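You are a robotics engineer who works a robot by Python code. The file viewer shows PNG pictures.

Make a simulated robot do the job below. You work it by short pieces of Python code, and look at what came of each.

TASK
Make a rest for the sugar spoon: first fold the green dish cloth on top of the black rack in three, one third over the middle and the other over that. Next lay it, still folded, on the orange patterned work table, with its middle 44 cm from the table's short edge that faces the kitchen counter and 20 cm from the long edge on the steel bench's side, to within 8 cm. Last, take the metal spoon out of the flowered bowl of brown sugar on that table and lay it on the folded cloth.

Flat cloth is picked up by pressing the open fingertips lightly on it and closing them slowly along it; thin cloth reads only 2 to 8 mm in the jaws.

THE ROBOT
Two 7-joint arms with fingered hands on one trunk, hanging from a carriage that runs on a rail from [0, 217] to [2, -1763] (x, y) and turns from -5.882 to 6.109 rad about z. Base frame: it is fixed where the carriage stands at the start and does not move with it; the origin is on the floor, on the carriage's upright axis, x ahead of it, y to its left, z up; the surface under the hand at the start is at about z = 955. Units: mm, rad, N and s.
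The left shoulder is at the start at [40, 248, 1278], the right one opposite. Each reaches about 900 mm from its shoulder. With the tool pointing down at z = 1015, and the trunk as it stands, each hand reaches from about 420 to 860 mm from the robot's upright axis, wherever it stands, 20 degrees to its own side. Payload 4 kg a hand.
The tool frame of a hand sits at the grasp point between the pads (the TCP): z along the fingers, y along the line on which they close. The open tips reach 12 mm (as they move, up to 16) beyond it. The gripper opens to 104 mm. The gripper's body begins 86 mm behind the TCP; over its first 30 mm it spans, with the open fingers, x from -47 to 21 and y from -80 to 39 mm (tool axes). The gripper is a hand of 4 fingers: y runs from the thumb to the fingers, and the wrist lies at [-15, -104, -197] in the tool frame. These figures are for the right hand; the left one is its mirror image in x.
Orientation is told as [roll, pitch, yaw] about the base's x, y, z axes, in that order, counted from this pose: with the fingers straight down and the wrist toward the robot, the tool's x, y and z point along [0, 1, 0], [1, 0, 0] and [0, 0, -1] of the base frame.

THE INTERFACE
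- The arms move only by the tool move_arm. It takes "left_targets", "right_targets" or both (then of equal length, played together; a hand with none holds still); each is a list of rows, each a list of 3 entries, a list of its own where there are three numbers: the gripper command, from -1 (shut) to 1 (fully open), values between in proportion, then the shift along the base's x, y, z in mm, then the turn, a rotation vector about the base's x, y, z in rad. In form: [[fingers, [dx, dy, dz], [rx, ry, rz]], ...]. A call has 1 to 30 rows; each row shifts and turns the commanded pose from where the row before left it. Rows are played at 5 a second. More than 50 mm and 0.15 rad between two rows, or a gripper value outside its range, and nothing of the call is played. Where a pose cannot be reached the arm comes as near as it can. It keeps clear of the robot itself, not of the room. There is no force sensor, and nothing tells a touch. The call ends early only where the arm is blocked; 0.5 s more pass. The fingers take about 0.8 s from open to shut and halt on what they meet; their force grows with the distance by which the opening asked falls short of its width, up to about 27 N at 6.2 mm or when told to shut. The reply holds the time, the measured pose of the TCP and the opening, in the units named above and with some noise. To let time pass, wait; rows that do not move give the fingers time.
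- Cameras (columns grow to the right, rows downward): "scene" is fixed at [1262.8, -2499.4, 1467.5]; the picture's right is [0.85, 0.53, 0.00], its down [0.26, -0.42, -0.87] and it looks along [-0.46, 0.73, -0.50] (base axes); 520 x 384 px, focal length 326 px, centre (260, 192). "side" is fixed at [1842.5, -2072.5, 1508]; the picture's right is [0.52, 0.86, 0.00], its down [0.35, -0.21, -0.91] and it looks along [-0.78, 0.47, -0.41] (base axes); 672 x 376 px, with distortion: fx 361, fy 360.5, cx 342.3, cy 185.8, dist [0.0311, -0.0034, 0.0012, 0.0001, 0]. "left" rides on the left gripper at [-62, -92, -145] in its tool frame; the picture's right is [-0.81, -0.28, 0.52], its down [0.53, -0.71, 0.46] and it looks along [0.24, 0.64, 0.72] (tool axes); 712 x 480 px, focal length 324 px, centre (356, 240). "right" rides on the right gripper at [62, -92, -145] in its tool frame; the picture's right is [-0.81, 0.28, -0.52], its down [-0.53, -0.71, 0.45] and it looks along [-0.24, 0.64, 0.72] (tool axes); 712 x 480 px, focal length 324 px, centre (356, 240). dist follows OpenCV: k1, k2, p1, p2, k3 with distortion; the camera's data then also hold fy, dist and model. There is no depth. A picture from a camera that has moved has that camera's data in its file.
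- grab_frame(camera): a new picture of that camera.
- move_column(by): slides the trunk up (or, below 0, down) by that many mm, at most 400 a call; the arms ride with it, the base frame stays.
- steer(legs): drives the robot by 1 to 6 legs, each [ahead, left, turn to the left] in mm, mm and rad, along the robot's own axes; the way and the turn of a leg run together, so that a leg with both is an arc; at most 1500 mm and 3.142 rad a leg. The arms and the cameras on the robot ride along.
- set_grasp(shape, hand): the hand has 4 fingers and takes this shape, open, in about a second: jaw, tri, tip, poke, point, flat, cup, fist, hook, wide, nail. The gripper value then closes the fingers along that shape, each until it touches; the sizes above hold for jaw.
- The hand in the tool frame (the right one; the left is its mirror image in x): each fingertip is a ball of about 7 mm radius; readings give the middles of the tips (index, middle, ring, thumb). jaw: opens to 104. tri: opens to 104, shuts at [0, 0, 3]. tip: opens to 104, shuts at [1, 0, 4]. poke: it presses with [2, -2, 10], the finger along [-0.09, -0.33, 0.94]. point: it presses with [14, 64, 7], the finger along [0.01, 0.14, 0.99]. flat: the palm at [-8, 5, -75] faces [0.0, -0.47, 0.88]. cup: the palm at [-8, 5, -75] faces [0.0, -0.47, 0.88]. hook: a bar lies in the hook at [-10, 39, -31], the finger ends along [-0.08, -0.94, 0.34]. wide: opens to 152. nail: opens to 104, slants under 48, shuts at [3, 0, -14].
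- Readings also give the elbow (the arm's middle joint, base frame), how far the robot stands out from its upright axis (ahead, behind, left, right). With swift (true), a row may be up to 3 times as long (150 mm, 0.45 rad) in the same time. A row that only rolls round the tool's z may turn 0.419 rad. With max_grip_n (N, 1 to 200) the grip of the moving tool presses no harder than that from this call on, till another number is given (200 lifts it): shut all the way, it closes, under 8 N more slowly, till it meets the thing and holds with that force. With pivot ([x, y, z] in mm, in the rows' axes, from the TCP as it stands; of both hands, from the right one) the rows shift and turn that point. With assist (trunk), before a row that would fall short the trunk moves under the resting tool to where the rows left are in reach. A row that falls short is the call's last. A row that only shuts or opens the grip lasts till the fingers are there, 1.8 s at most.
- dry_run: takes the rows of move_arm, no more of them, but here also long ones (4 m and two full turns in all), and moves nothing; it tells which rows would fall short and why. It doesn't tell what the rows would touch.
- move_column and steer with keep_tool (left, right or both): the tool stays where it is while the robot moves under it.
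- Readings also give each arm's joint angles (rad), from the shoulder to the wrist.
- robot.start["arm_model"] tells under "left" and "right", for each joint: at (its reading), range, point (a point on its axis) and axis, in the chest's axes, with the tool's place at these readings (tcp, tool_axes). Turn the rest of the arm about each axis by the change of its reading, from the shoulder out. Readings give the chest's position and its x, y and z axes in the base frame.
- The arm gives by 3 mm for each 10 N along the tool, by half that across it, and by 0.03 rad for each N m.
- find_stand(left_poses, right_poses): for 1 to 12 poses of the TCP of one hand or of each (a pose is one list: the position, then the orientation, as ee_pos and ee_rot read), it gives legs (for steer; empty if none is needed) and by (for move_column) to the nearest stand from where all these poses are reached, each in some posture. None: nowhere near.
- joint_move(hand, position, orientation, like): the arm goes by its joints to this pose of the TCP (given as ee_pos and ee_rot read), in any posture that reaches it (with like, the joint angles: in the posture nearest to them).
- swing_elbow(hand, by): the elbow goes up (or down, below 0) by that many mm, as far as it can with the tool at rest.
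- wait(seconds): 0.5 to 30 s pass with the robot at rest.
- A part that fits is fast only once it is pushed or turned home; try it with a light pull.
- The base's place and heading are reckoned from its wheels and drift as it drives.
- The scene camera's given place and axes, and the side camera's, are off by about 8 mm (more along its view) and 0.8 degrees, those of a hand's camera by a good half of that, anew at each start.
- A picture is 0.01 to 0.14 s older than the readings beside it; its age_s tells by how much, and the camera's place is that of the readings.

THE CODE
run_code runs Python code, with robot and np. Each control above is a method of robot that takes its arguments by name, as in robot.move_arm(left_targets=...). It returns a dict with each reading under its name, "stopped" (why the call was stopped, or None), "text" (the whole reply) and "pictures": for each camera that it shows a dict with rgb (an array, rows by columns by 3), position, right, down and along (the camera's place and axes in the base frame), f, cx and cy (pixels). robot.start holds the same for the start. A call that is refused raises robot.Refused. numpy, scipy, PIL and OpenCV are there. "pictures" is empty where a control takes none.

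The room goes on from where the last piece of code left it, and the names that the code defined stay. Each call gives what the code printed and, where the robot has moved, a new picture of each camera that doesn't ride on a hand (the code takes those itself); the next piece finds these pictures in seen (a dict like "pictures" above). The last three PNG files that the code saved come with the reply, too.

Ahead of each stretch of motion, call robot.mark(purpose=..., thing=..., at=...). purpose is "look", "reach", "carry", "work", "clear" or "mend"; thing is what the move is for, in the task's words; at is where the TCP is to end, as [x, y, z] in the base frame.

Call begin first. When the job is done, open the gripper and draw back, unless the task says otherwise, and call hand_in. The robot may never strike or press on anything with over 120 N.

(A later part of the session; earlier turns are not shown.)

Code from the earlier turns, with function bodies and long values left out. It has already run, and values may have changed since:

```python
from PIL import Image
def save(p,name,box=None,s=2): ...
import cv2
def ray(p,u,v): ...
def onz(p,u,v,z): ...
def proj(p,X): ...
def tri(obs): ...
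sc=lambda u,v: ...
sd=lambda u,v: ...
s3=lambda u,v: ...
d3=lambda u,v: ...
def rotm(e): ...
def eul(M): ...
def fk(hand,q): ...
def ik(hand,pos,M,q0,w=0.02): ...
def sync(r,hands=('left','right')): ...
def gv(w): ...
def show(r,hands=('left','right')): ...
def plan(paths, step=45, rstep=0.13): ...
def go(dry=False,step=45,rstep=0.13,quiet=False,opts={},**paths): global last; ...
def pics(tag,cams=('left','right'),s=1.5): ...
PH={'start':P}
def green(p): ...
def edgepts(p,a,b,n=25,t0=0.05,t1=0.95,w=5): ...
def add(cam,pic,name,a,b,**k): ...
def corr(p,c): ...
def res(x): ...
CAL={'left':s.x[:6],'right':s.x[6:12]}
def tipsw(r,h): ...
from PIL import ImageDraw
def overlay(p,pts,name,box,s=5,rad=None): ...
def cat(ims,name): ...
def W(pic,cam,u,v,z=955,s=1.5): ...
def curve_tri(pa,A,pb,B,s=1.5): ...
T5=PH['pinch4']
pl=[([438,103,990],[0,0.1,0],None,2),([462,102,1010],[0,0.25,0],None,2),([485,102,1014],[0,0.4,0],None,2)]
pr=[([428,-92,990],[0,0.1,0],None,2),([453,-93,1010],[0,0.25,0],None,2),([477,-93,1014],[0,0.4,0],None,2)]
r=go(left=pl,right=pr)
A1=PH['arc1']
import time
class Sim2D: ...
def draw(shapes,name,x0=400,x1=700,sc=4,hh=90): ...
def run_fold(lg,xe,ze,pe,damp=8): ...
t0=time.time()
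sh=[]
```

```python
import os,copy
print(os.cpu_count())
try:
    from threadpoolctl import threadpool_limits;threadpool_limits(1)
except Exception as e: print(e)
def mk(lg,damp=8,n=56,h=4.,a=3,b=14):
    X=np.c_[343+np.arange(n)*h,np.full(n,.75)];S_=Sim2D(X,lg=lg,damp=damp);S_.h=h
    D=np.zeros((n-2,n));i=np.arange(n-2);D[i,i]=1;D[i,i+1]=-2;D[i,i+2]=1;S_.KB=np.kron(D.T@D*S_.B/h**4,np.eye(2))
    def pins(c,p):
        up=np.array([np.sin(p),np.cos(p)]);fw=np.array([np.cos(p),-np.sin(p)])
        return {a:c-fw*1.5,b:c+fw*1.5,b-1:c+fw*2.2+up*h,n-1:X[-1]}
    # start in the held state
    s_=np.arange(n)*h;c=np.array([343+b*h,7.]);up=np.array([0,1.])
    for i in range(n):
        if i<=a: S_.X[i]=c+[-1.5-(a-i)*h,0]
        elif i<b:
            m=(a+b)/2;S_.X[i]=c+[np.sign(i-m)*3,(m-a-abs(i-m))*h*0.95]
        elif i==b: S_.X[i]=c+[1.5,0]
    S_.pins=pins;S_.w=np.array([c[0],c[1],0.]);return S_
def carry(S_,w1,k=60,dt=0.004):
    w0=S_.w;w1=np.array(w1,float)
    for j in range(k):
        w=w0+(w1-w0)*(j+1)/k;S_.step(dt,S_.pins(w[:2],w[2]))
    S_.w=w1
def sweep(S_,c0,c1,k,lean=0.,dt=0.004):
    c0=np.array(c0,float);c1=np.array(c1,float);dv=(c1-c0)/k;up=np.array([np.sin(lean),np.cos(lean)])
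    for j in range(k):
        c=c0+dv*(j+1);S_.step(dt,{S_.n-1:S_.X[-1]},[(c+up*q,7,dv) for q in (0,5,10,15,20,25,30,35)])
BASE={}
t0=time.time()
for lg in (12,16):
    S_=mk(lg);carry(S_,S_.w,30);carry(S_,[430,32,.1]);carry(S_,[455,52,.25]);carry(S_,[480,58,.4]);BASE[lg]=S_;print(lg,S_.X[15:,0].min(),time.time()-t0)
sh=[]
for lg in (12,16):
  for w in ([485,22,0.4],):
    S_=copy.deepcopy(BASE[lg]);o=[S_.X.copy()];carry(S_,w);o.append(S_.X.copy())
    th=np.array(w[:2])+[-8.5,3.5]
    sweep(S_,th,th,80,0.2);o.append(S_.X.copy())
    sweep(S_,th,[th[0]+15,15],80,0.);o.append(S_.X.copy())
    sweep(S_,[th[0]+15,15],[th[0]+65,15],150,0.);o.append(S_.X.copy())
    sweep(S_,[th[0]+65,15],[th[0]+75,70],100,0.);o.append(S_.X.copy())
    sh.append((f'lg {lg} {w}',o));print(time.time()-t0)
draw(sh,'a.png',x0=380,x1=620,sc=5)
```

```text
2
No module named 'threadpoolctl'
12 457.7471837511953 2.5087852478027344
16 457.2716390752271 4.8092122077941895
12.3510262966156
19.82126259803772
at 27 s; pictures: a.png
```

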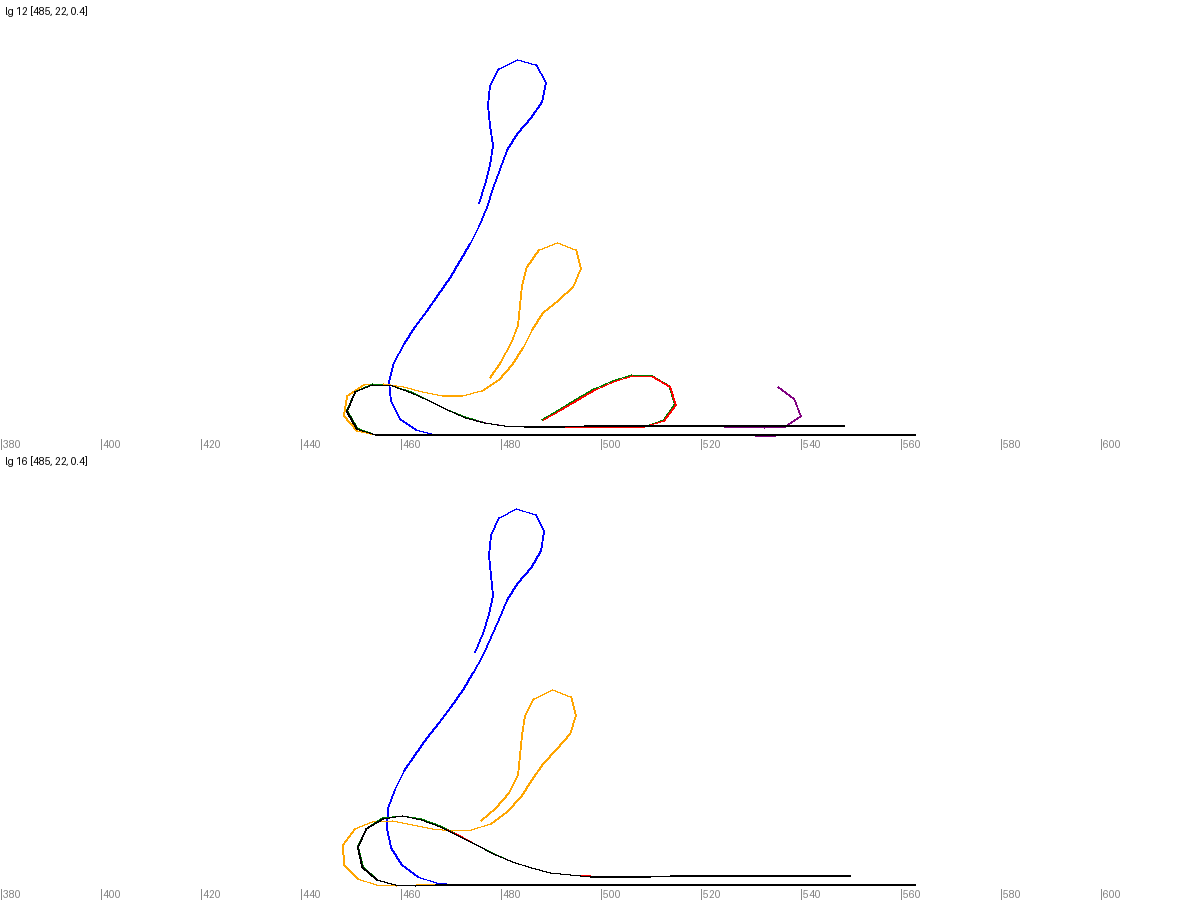

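```python
robot.mark(purpose='work',thing='green dish cloth, first fold',at=[494,102,978])
r=go(left=[([494,103,978],[0,0.4,0],None,3)],right=[([481,-93,978],[0,0.4,0],None,3)])
print(tipsw(r,'left'),tipsw(r,'right'))
p=pics('low1')
```

```text
t 28.6 stopped None base [-1.9, 0.1, -0.0] chest [0.9, 1.1, 1429.5]
left [493.8, 100.4, 976.7] [-0.005, 0.401, 0.002] w 0.1 cmd [494. 103. 978.] elbow [177.9, 300.3, 1140.3] 
   tips [[-6.4, -1.5, 3.8], [11.0, -5.1, 0.3], [28.3, -1.0, 0.6], [-0.6, -13.5, 1.3]] q [0.361, 0.208, -0.56, 1.634, 0.241, -1.621, 0.567]
right [482.2, -90.8, 980.6] [0.007, 0.4, -0.001] w 1.0 cmd [481. -93. 978.] elbow [225.0, -367.1, 1188.4] 
   tips [[9.6, 9.8, 5.0], [-13.8, 11.4, 5.7], [-28.4, 2.6, 0.2], [-2.0, 5.2, -1.3]] q [0.595, 0.447, -0.948, 1.667, 0.546, -1.522, 0.883]
[[491.   94.  973.8]
 [488.9 111.4 978.4]
 [492.5 128.7 976.4]
 [480.9  99.8 980.8]] [[ 489.3  -81.2  972.2]
 [ 490.4 -104.6  970.8]
 [ 484.4 -119.2  979.2]
 [ 487.5  -92.8  979.8]]
at 29 s; pictures: scene, side, left.png, right.png
```

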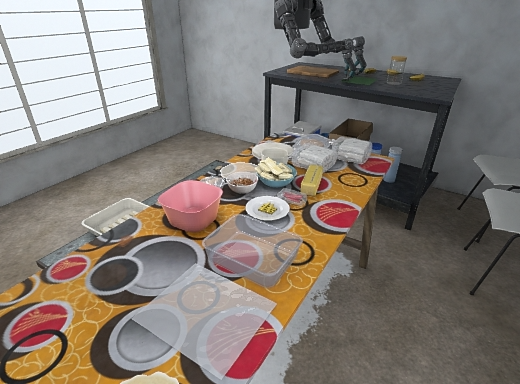

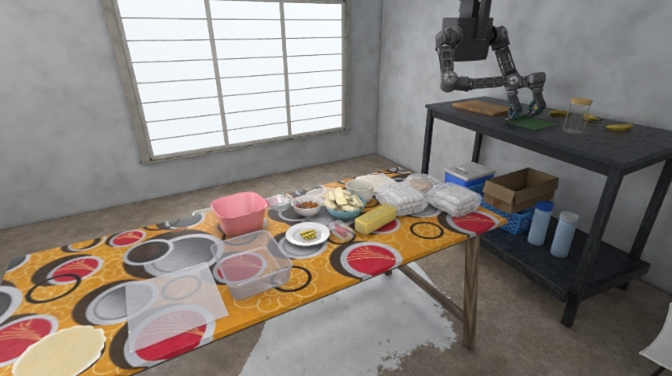

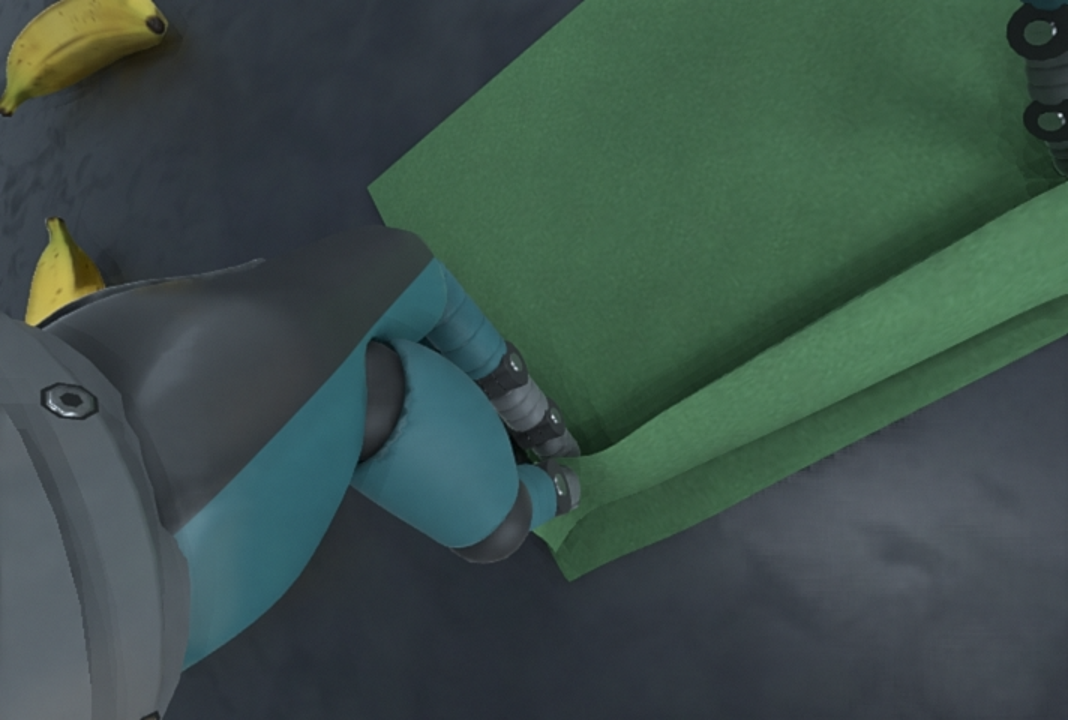

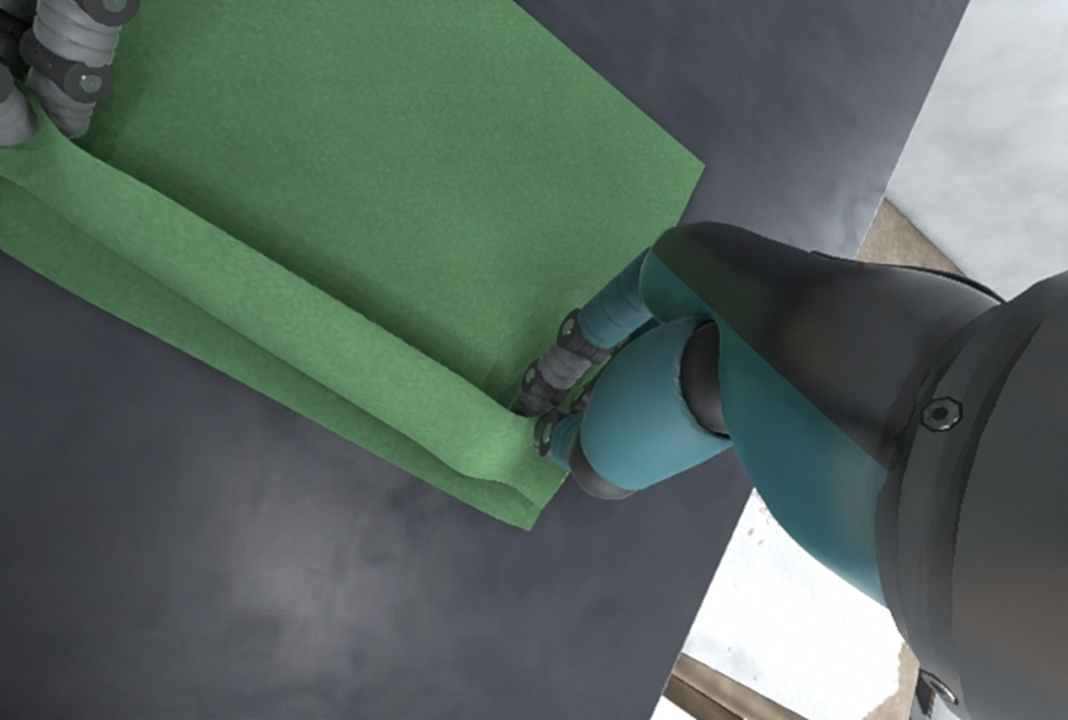

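```python
A2=PH['low1']
print('far',W(A2,'left',367,188,956),W(A2,'left',584,0,956),W(A2,'right',705,166,956),W(A2,'right',514,0,956))
print('loop L',[W(A2,'left',*a,963) for a in [(571,581),(700,523),(850,444),(1066,336)]])
print('loop R',[W(A2,'right',*a,963) for a in [(0,250),(200,361),(400,468),(529,530)]])
```

```text
far [660.5 126.  956. ] [664.1  -9.4 956. ] [ 664.5 -113.5  956. ] [664.9  14.8 956. ]
loop L [array([450.4, 115.6, 963. ]), array([448.7,  64.1, 963. ]), array([450. ,  10.9, 963. ]), array([450.3, -52. , 963. ])]
loop R [array([448.7,  83.2, 963. ]), array([448.3,  20.8, 963. ]), array([449.2, -54.6, 963. ]), array([ 452.1, -111.6,  963. ])]
at 29 s; pictures: none, as the robot has not moved
```

```python
robot.mark(purpose='work',thing='green dish cloth, first fold',at=[528,104,976])
def rel(y,x0): return [([x0,y,979],[0,0.27,0],gv(16),2),([506,y,978],[0,0.14,0],gv(35),1),([517,y,977],[0,0.01,0],gv(55),1),([528,y,976],[0,-0.01,0],gv(75),1)]
r=go(left=rel(104,496),right=rel(-93,493),rstep=0.14)
print(tipsw(r,'left'),tipsw(r,'right'))
p=pics('rel1')
```

```text
t 30.2 stopped None base [-1.9, 0.1, -0.0] chest [0.7, 1.2, 1429.4]
left [527.9, 104.5, 974.7] [0.0, -0.003, 0.0] w 73.8 cmd [528. 104. 976.] elbow [138.2, 324.2, 1127.5] 
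   tips [[-6.4, 43.7, 2.7], [11.5, 43.9, 3.7], [28.3, 43.9, 0.0], [0.5, -45.3, 2.8]] q [0.234, 0.29, -0.613, 1.763, -0.019, -1.26, 0.674]
right [528.4, -92.2, 978.1] [0.0, -0.01, -0.002] w 73.7 cmd [528. -93. 976.] elbow [203.2, -381.9, 1179.4] 
   tips [[6.4, 44.0, 3.9], [-11.1, 44.1, 3.5], [-27.3, 43.0, 1.5], [0.1, -45.4, 3.1]] q [0.522, 0.504, -1.004, 1.754, 0.152, -1.257, 1.03]
[[571.6  98.1 972.1]
 [571.8 116.  971.1]
 [571.8 132.8 974.8]
 [482.6 105.  971.8]] [[ 572.4  -85.9  974.6]
 [ 572.5 -103.4  975. ]
 [ 571.4 -119.6  977. ]
 [ 483.   -92.   974.5]]
at 30 s; pictures: scene, side, left.png, right.png
```

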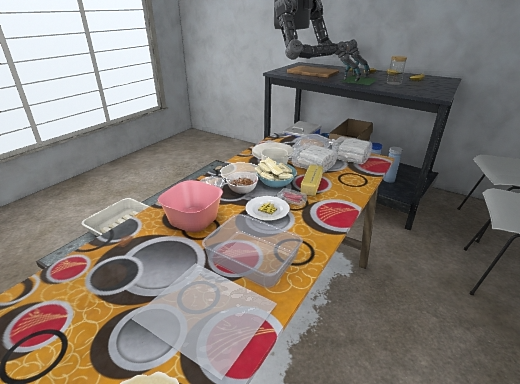

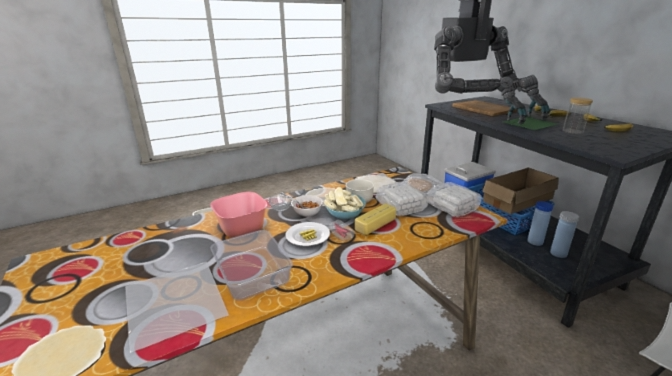

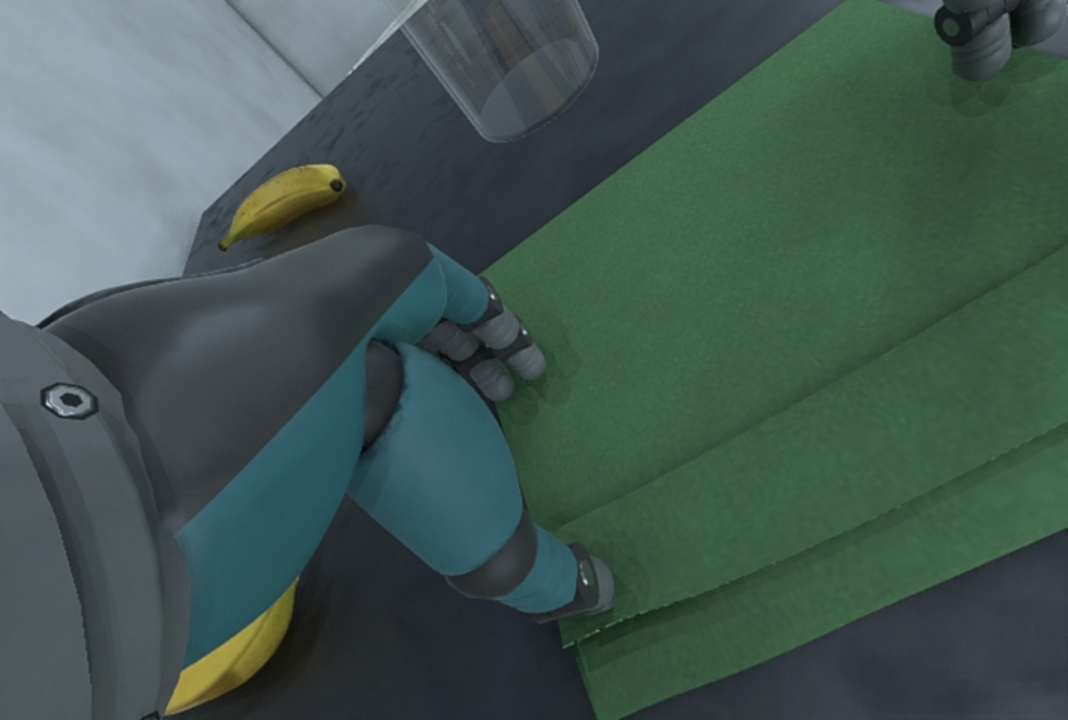

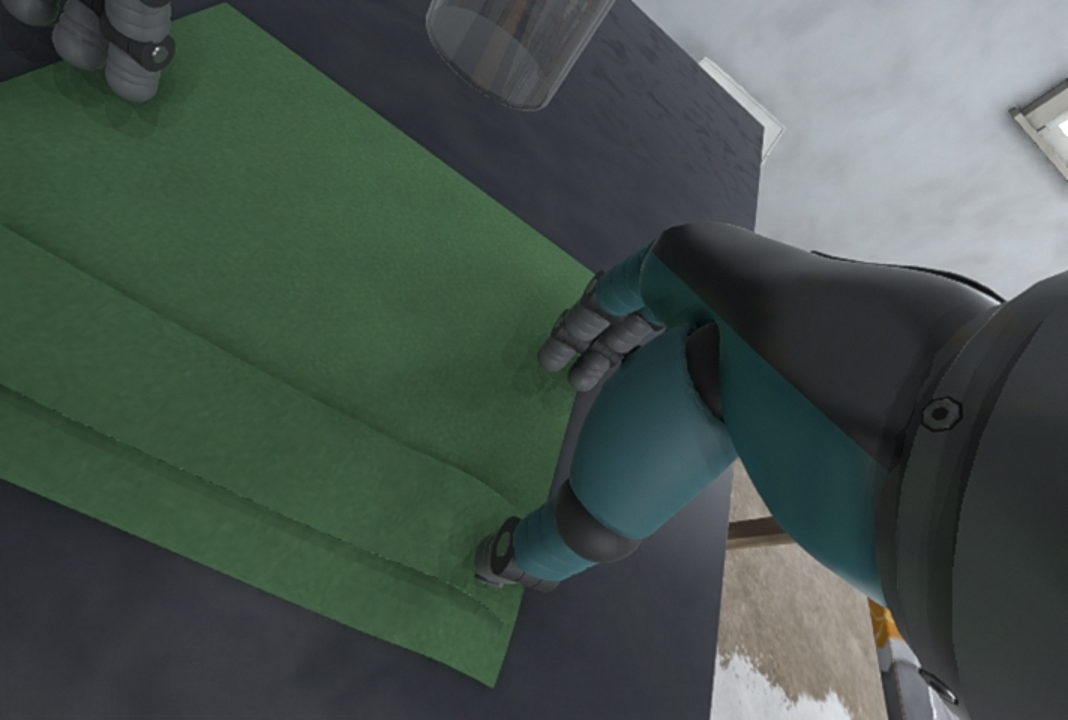

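```python
A3=PH['rel1'];cl,cr=corr(A3['left'],CAL['left']),corr(A3['right'],CAL['right'])
for z in (956,962,968):
    print(z,'edge',W(A3,'left',563,647,z),W(A3,'left',850,529,z),W(A3,'left',1066,423,z),W(A3,'right',0,386,z),W(A3,'right',250,500,z),W(A3,'right',480,604,z))
    print(z,'apex',W(A3,'left',570,524,z),W(A3,'left',850,372,z),W(A3,'right',5,226,z),W(A3,'right',250,363,z),W(A3,'right',500,494,z))
    print(z,'fold',W(A3,'left',610,719,z),W(A3,'left',1066,528,z),W(A3,'right',0,480,z),W(A3,'right',493,686,z))
save(A3['left'],'a.png',box=(330,300,560,480),s=6);save(A3['right'],'b.png',box=(200,280,400,480),s=6)
```

```text
956 edge [473.1 125.1 956. ] [469.6  30.8 956. ] [471.  -25.6 956. ] [467.3  46.6 956. ] [469.2 -20.4 956. ] [ 471.7 -100.8  956. ]
956 apex [508.5 108.7 956. ] [508.8   2.8 956. ] [506.4  81.3 956. ] [506.7   5.5 956. ] [510.2 -94.  956. ]
956 fold [450.9 116.7 956. ] [451.5  -7.9 956. ] [448.6  29.4 956. ] [ 451.8 -114.   956. ]
962 edge [471.9 122.1 962. ] [468.5  31.2 962. ] [469.8 -23.  962. ] [465.9  43.8 962. ] [467.7 -20.8 962. ] [470.2 -98.2 962. ]
962 apex [506.  106.3 962. ] [506.3   4.3 962. ] [503.5  77.2 962. ] [503.8   4.1 962. ] [507.3 -91.8 962. ]
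962 fold [450.5 114.  962. ] [451.1  -6.  962. ] [447.9  27.2 962. ] [ 450.9 -111.   962. ]
968 edge [470.7 119.1 968. ] [467.4  31.7 968. ] [468.7 -20.5 968. ] [464.4  41.  968. ] [466.2 -21.2 968. ] [468.6 -95.7 968. ]
968 apex [503.5 104.  968. ] [503.7   5.8 968. ] [500.7  73.2 968. ] [501.    2.8 968. ] [504.3 -89.5 968. ]
968 fold [450.  111.4 968. ] [450.6  -4.1 968. ] [447.1  25.  968. ] [ 450.1 -108.   968. ]
at 30 s; pictures: a.png, b.png
```

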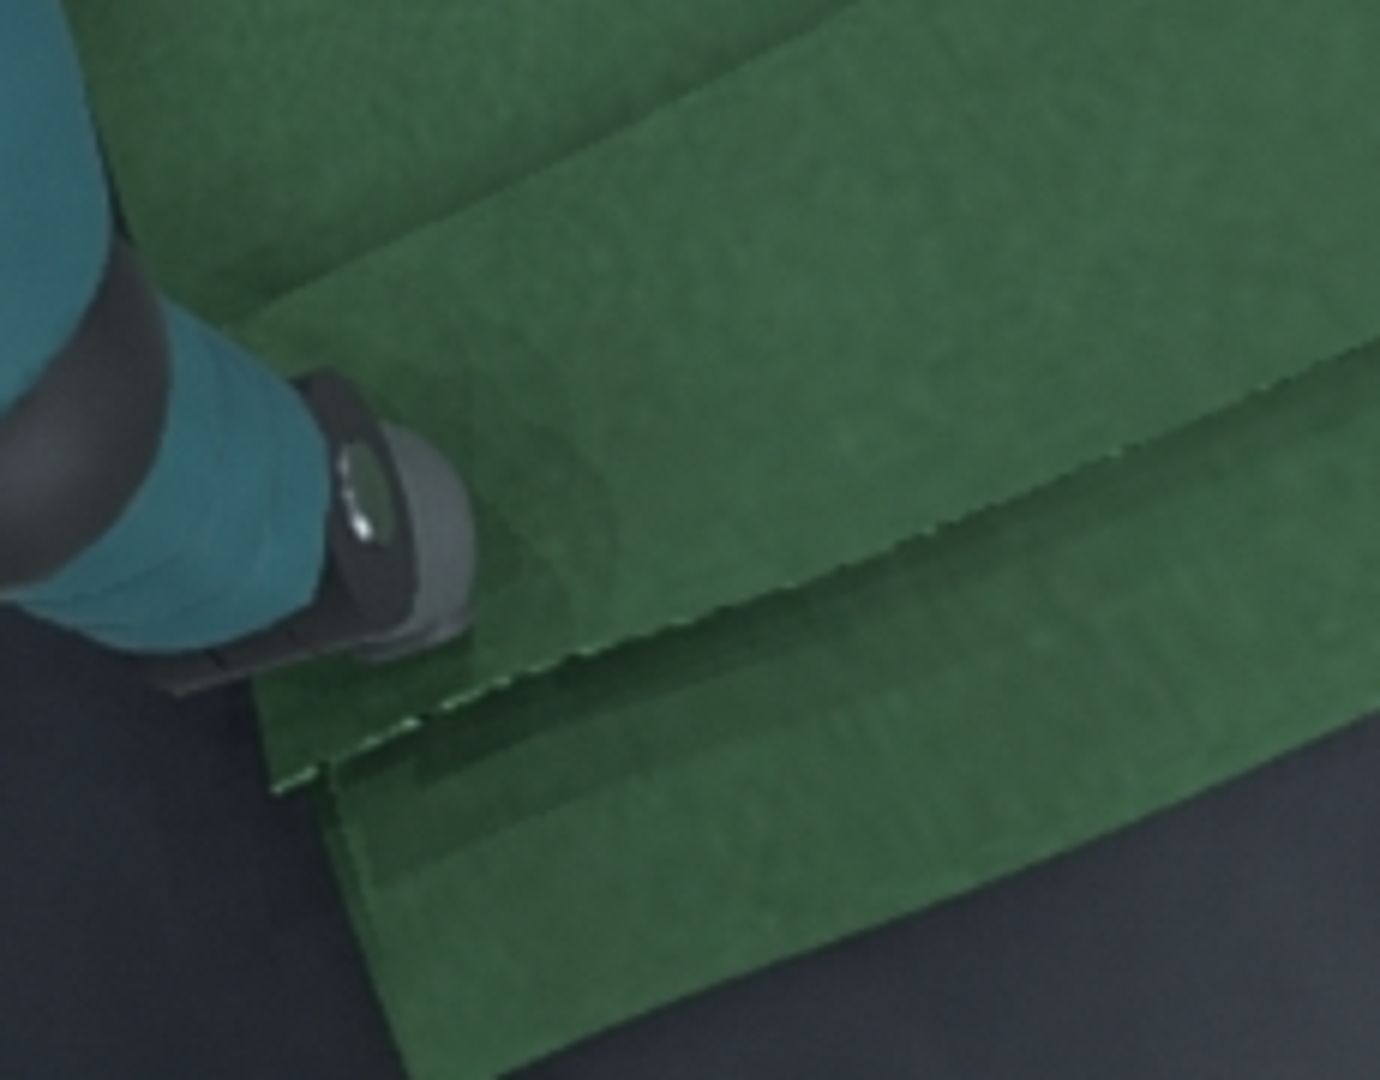

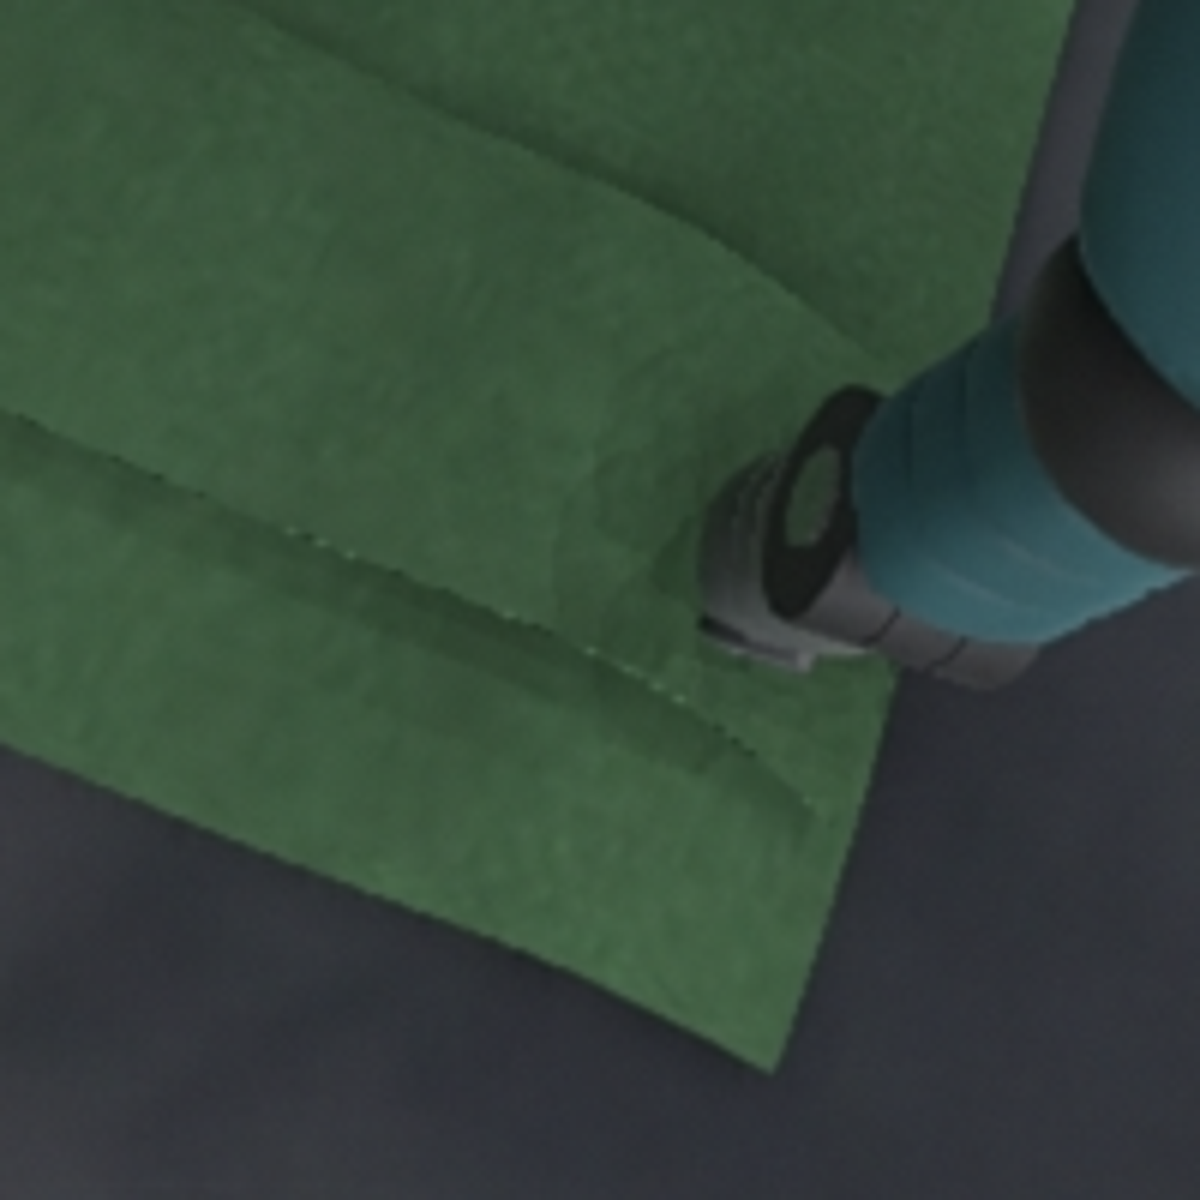

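```python
robot.mark(purpose='work',thing='green dish cloth, first fold',at=[575,104,974])
r=go(left=[([533,104,974],None,None,1),([575,104,974],None,None,5)],right=[([533,-93,971.5],None,None,1),([575,-93,971.5],None,None,5)])
print(tipsw(r,'left'),tipsw(r,'right'))
p=pics('sweep1')
```

```text
t 31.8 stopped None base [-1.9, 0.1, -0.0] chest [1.0, 1.1, 1429.4]
left [575.8, 103.1, 971.3] [-0.002, -0.003, 0.0] w 75.2 cmd [575. 104. 974.] elbow [171.8, 304.9, 1136.0] 
   tips [[-5.9, 44.7, 4.2], [11.5, 43.9, 3.7], [28.0, 45.1, 0.3], [0.0, -45.7, 3.0]] q [0.349, 0.232, -0.6, 1.585, 0.016, -1.208, 0.63]
right [576.6, -93.1, 972.2] [0.0, -0.01, -0.002] w 74.8 cmd [575.  -93.  971.5] elbow [227.4, -363.0, 1187.8] 
   tips [[6.4, 44.0, 3.9], [-11.2, 45.1, 4.1], [-26.8, 45.5, 0.1], [-0.2, -45.9, 3.6]] q [0.607, 0.44, -1.004, 1.573, 0.204, -1.182, 0.974]
[[620.5  97.2 967.2]
 [619.7 114.6 967.7]
 [620.9 131.1 971.1]
 [530.1 103.1 968.2]] [[ 620.6  -86.8  968.7]
 [ 621.7 -104.4  968.6]
 [ 622.  -120.   972.6]
 [ 530.7  -93.2  968.1]]
at 32 s; pictures: scene, side, left.png, right.png
```

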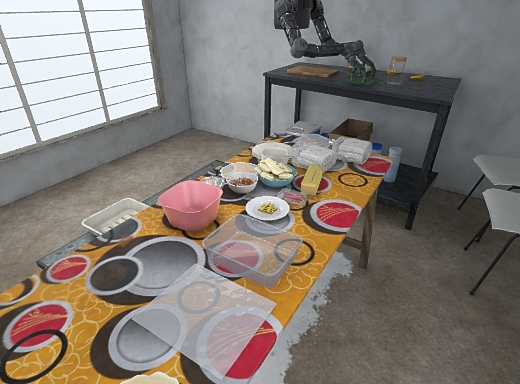

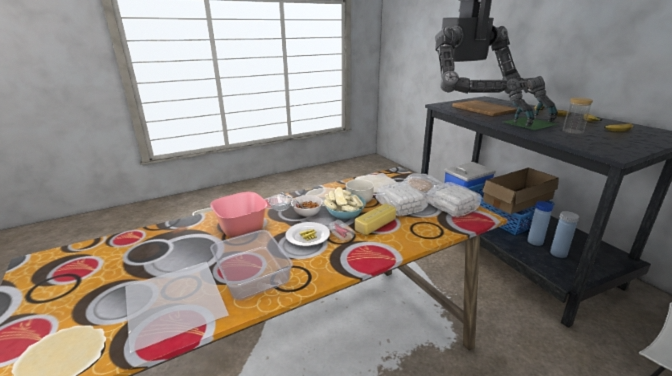

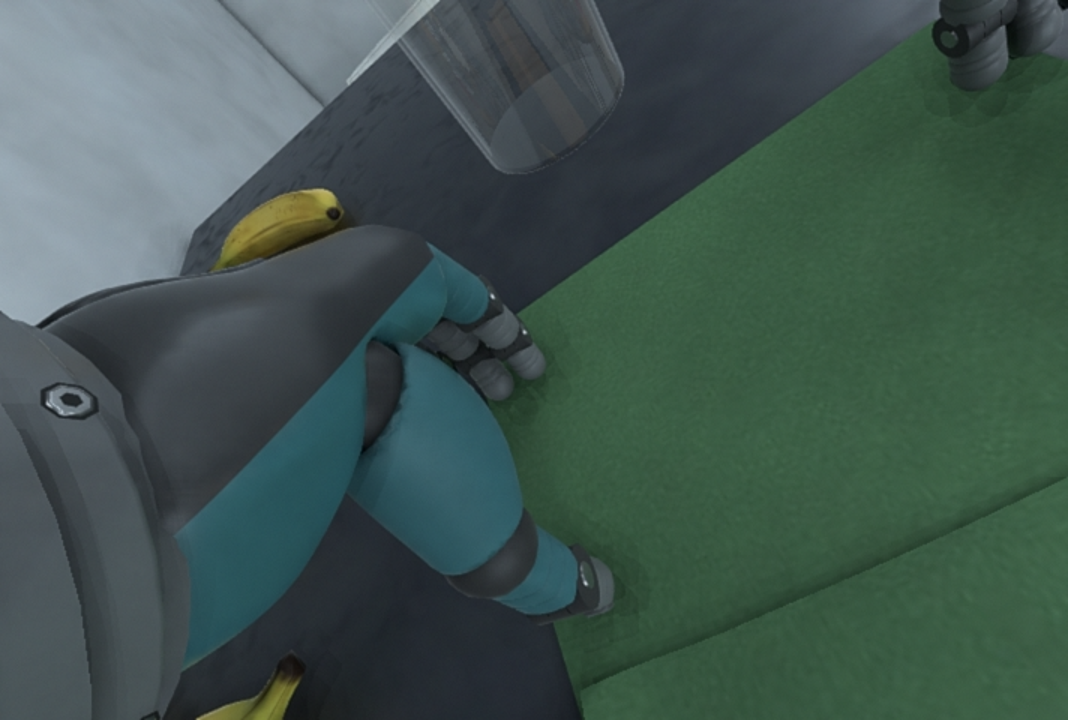

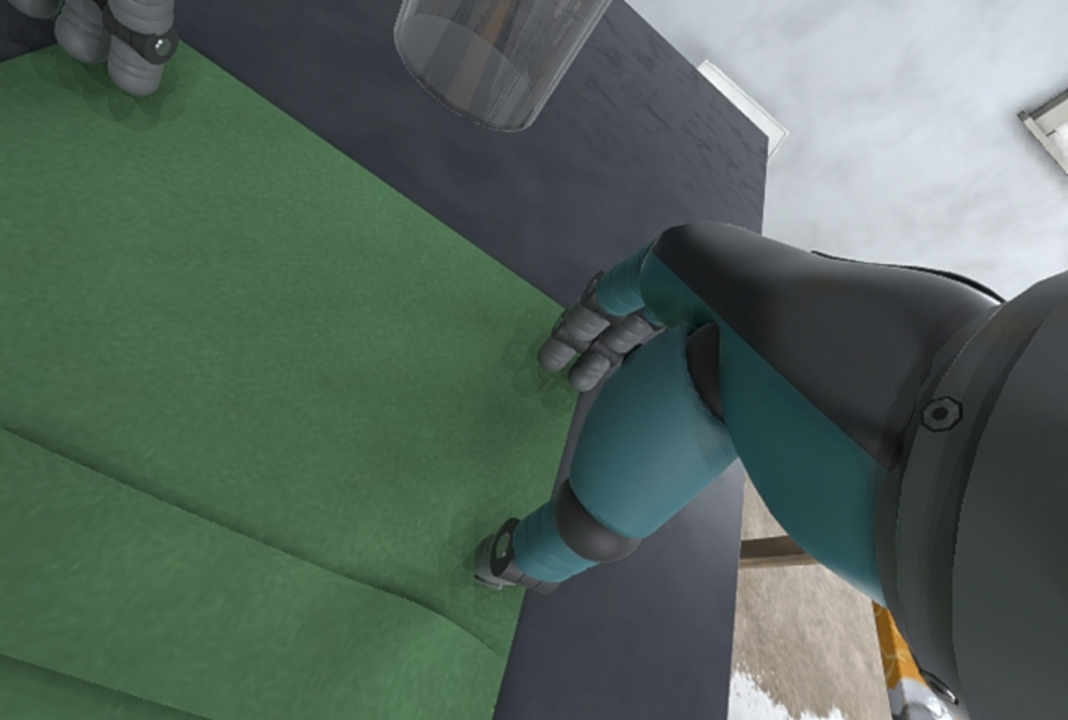

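```python
A4=PH['sweep1']
for z in (956,962,968):
    print(z,'edge',W(A4,'right',0,655,z),W(A4,'right',205,718,z),'| before',W(A3,'right',0,386,z),W(A3,'right',250,500,z))
    print(z,'apex',W(A4,'left',582,688,z),W(A4,'left',850,576,z),W(A4,'left',1066,475,z),W(A4,'right',5,428,z),W(A4,'right',250,541,z),W(A4,'right',498,654,z))
print('far',W(A4,'left',530,305,956),W(A4,'left',925,28,956),W(A4,'right',182,42,956),W(A4,'right',560,300,956))
save(seen['side'],'a.png',box=(480,100,580,145),s=14);save(seen['scene'],'b.png',box=(320,55,400,95),s=16)
```

```text
956 edge [468.9   1.1 956. ] [470.9 -42.  956. ] | before [467.3  46.6 956. ] [469.2 -20.4 956. ]
956 apex [507.7 120.4 956. ] [507.   37.3 956. ] [508.4 -16.  956. ] [507.2  35.4 956. ] [507.7 -27.5 956. ] [ 508.9 -110.2  956. ]
962 edge [469.2  -0.2 962. ] [471.1 -41.6 962. ] | before [465.9  43.8 962. ] [467.7 -20.8 962. ]
962 apex [507.  117.5 962. ] [506.2  37.6 962. ] [507.6 -13.8 962. ] [506.   32.9 962. ] [506.6 -27.7 962. ] [ 507.7 -107.3  962. ]
968 edge [469.5  -1.4 968. ] [471.3 -41.2 968. ] | before [464.4  41.  968. ] [466.2 -21.2 968. ]
968 apex [506.2 114.7 968. ] [505.5  37.8 968. ] [506.9 -11.5 968. ] [504.9  30.4 968. ] [505.5 -27.8 968. ] [ 506.5 -104.3  968. ]
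far [662.2  89.6 956. ] [ 665.4 -105.7  956. ] [662.1 109.5 956. ] [668.2 -86.7 956. ]
at 32 s; pictures: a.png, b.png
```

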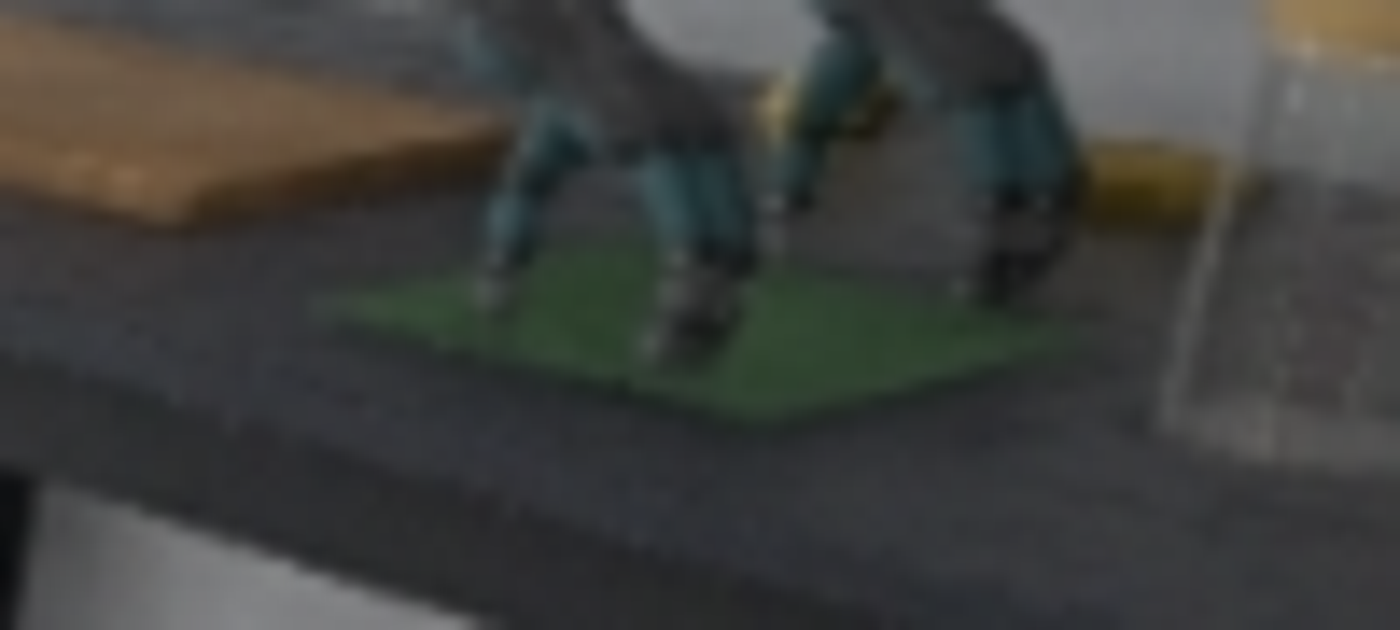

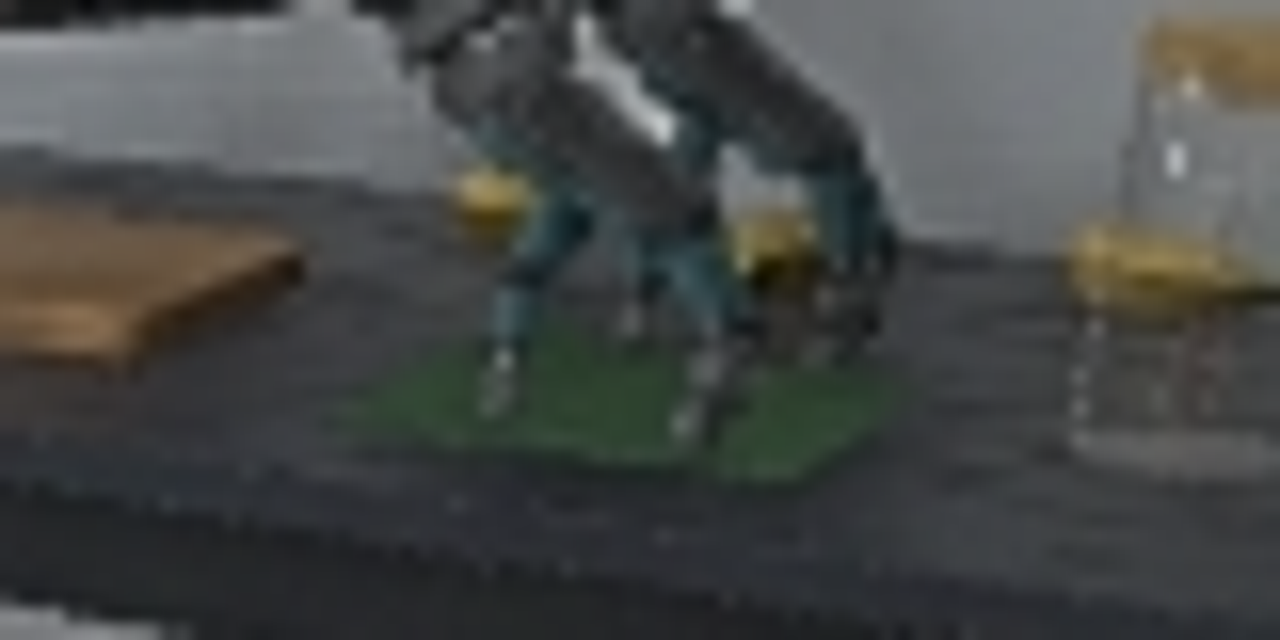

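```python
def ortho(p,xs,ys,z):
    Xg,Yg=np.meshgrid(xs,ys,indexing='ij');X=np.stack([Xg,Yg,np.zeros_like(Xg)+z],-1)-p['position']
    d=X@p['along'];u=p['cx']+p['f']*(X@p['right'])/d-0.5;v=p['cy']+p['f']*(X@p['down'])/d-0.5
    u[d<=0]=-9
    return cv2.remap(p['rgb'],u.astype(np.float32),v.astype(np.float32),cv2.INTER_LINEAR),(u>1)&(u<p['rgb'].shape[1]-2)&(v>1)&(v<p['rgb'].shape[0]-2)
def hp(im,m):
    g=np.log(im[...,1].astype(np.float32)+10);a=cv2.GaussianBlur(g,(0,0),0.8)-cv2.GaussianBlur(g,(0,0),3)
    a=a-cv2.blur(a,(41,1));m=cv2.erode((m&(im[...,1].astype(int)-im[...,0]>12)).astype(np.uint8),np.ones((7,7)))
    return np.clip(a,-.02,.02)*m
def profile(pa,pb,x0,x1,y0,y1,zs,dxs=np.arange(-4,4.1,0.5),win=4):
    xs=np.arange(x0,x1,.5);ys=np.arange(y0,y1,.5);C=np.zeros((len(zs),len(dxs),len(xs)))
    for i,z in enumerate(zs):
        a=hp(*ortho(pa,xs,ys,z))
        for j,dx in enumerate(dxs):
            b=hp(*ortho(pb,xs+dx,ys,z));k=np.ones(int(win*2))
            f=lambda v:np.convolve(v.sum(1),k,'same')
            C[i,j]=f(a*b)/np.sqrt(f(a*a)*f(b*b)+1e-12)
    return xs,C
zs=np.arange(946,972,.5)
cl,cr=corr(A3['left'],CAL['left']),corr(A3['right'],CAL['right'])
xs,C=profile(cl,cr,440,560,-25,45,zs)
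for k in range(8,len(xs),8):
    i,j=np.unravel_index(C[:,:,k].argmax(),C.shape[:2]);print(xs[k],zs[i],j*.5-4,round(C[i,j,k],2))
```

```text
444.0 946.0 -4.0 0.0
448.0 946.0 -4.0 0.0
452.0 958.5 -2.0 0.27
456.0 954.0 -1.5 0.23
460.0 953.5 -1.5 0.42
464.0 954.0 -1.5 0.43
468.0 954.0 -1.5 0.47
472.0 956.5 -1.5 0.55
476.0 956.0 -1.5 0.83
480.0 956.0 -2.0 0.84
484.0 956.0 -2.0 0.84
488.0 956.0 -2.0 0.87
492.0 955.5 -2.0 0.79
496.0 955.5 -2.0 0.85
500.0 955.5 -2.0 0.87
504.0 955.5 -2.0 0.84
508.0 954.5 -2.0 0.53
512.0 953.5 -2.0 0.64
516.0 952.5 -2.0 0.81
520.0 953.0 -2.0 0.81
524.0 952.5 -2.0 0.81
528.0 952.5 -2.0 0.84
532.0 952.5 -2.0 0.8
536.0 952.5 -2.0 0.84
540.0 952.5 -2.0 0.84
544.0 952.5 -2.5 0.81
548.0 952.5 -2.5 0.83
552.0 952.5 -2.5 0.84
556.0 953.0 -2.5 0.84
at 32 s; pictures: none, as the robot has not moved
```

```python
robot.mark(purpose='mend',thing='green dish cloth, doubled hem',at=[468,103,967])
r=go(left=[([550,104,984],None,gv(55),1),([475,103,982],[0,-0.1,0],gv(10),3),([468,103,976],[0,-0.1,0],gv(7),2)],
     right=[([550,-92,982],None,gv(55),1),([475,-91,980],[0,-0.1,0],gv(10),3),([467,-91,974],[0,-0.1,0],gv(7),2)])
print(tipsw(r,'left'),tipsw(r,'right'))
p=pics('pin0')
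```

```text
t 33.5 stopped None base [-1.9, 0.1, -0.0] chest [1.0, 1.1, 1428.9]
left [466.5, 103.4, 974.3] [-0.001, -0.097, -0.003] w 7.7 cmd [468. 103. 976.] elbow [76.6, 351.3, 1119.7] 
   tips [[-5.5, 9.3, 3.3], [11.0, 10.2, 2.9], [27.5, 10.9, 1.2], [0.0, -11.7, 2.6]] q [0.045, 0.367, -0.648, 1.974, -0.178, -1.218, 0.777]
right [467.5, -90.6, 976.3] [0.001, -0.102, -0.002] w 10.6 cmd [467. -91. 974.] elbow [161.9, -408.8, 1173.7] 
   tips [[5.4, 6.5, 2.0], [-11.7, 7.4, 0.6], [-26.8, 11.3, 0.0], [0.6, -2.3, -1.4]] q [0.394, 0.597, -1.065, 1.96, -0.049, -1.281, 1.173]
[[476.1  97.9 971.9]
 [477.  114.4 972.4]
 [477.6 130.9 974.1]
 [455.1 103.4 970.6]] [[ 474.2  -85.2  975. ]
 [ 474.9 -102.3  976.4]
 [ 478.7 -117.4  977.4]
 [ 465.1  -90.   977.5]]
at 33 s; pictures: scene, side, left.png, right.png
```

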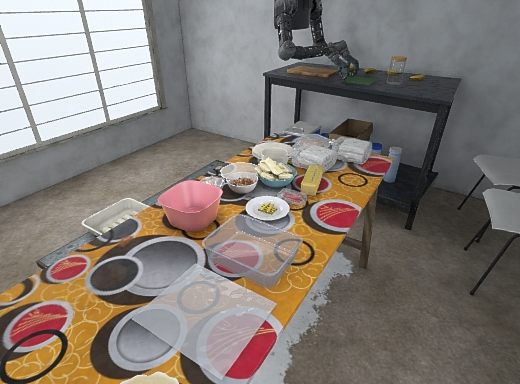

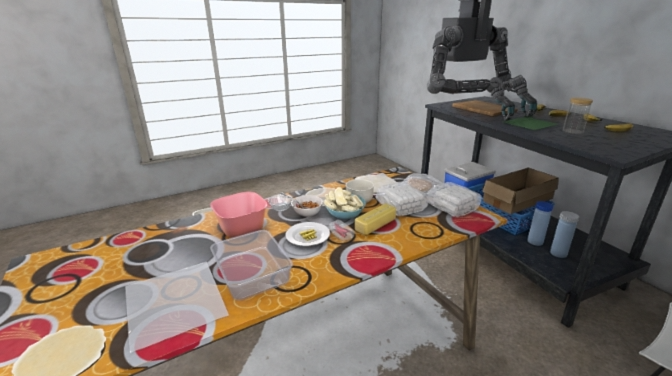

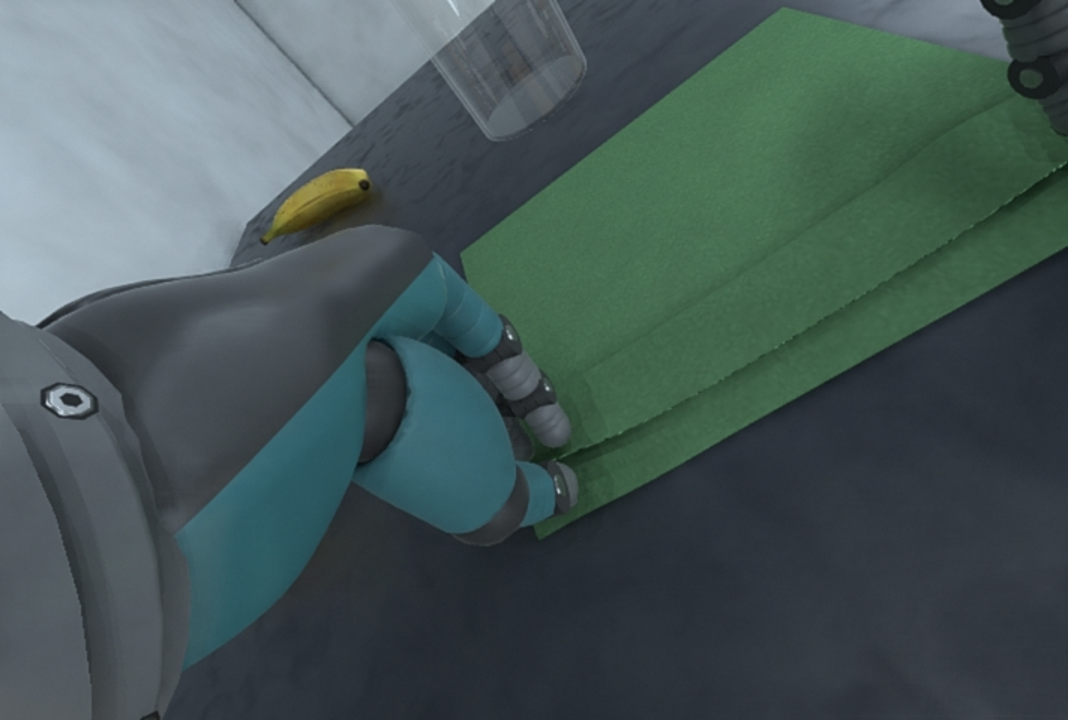

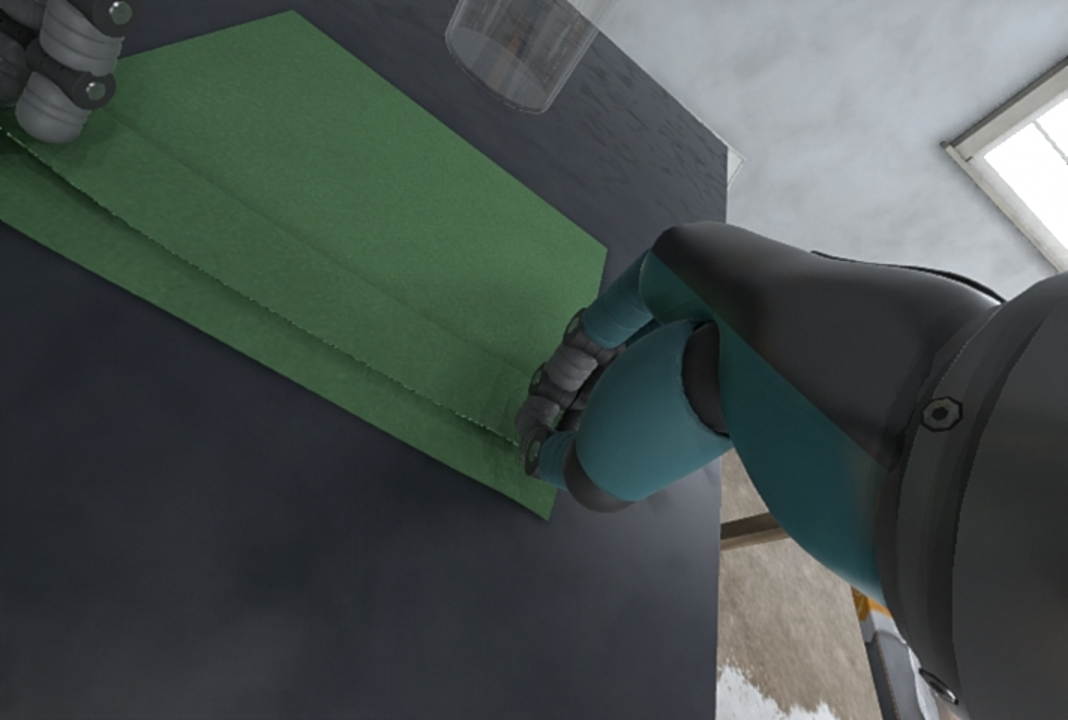

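```python
r=go(left=[([469,103,975],None,None,2),([469,103,968.3],None,None,2)],
     right=[([468,-91,973],None,gv(11),2),([468,-91,964.6],None,None,2)])
print(tipsw(r,'left'),tipsw(r,'right'))
p=pics('pin1')
```

```text
t 34.6 stopped None base [-1.9, 0.1, -0.0] chest [0.9, 1.1, 1429.2]
left [467.6, 103.5, 969.7] [-0.003, -0.097, -0.003] w 7.7 cmd [469.  103.  968.3] elbow [80.5, 345.3, 1120.0] 
   tips [[-5.5, 9.3, 3.3], [11.1, 10.0, 3.7], [27.5, 10.9, 1.2], [0.2, -11.0, 3.1]] q [0.044, 0.365, -0.649, 1.955, -0.182, -1.201, 0.78]
right [470.2, -90.3, 968.5] [0.003, -0.103, -0.001] w 10.4 cmd [468.  -91.  964.6] elbow [164.1, -408.5, 1169.5] 
   tips [[5.6, 11.2, 3.5], [-10.8, 13.4, 4.3], [-28.1, 13.0, 0.0], [0.0, -13.9, 2.9]] q [0.391, 0.592, -1.066, 1.939, -0.056, -1.26, 1.176]
[[477.2  98.  967.3]
 [477.9 114.6 967. ]
 [478.7 131.  969.5]
 [457.  103.7 965.5]] [[ 481.7  -84.7  966.2]
 [ 484.  -101.1  965.6]
 [ 483.1 -118.4  969.8]
 [ 456.7  -90.3  964.2]]
at 35 s; pictures: scene, side, left.png, right.png
```

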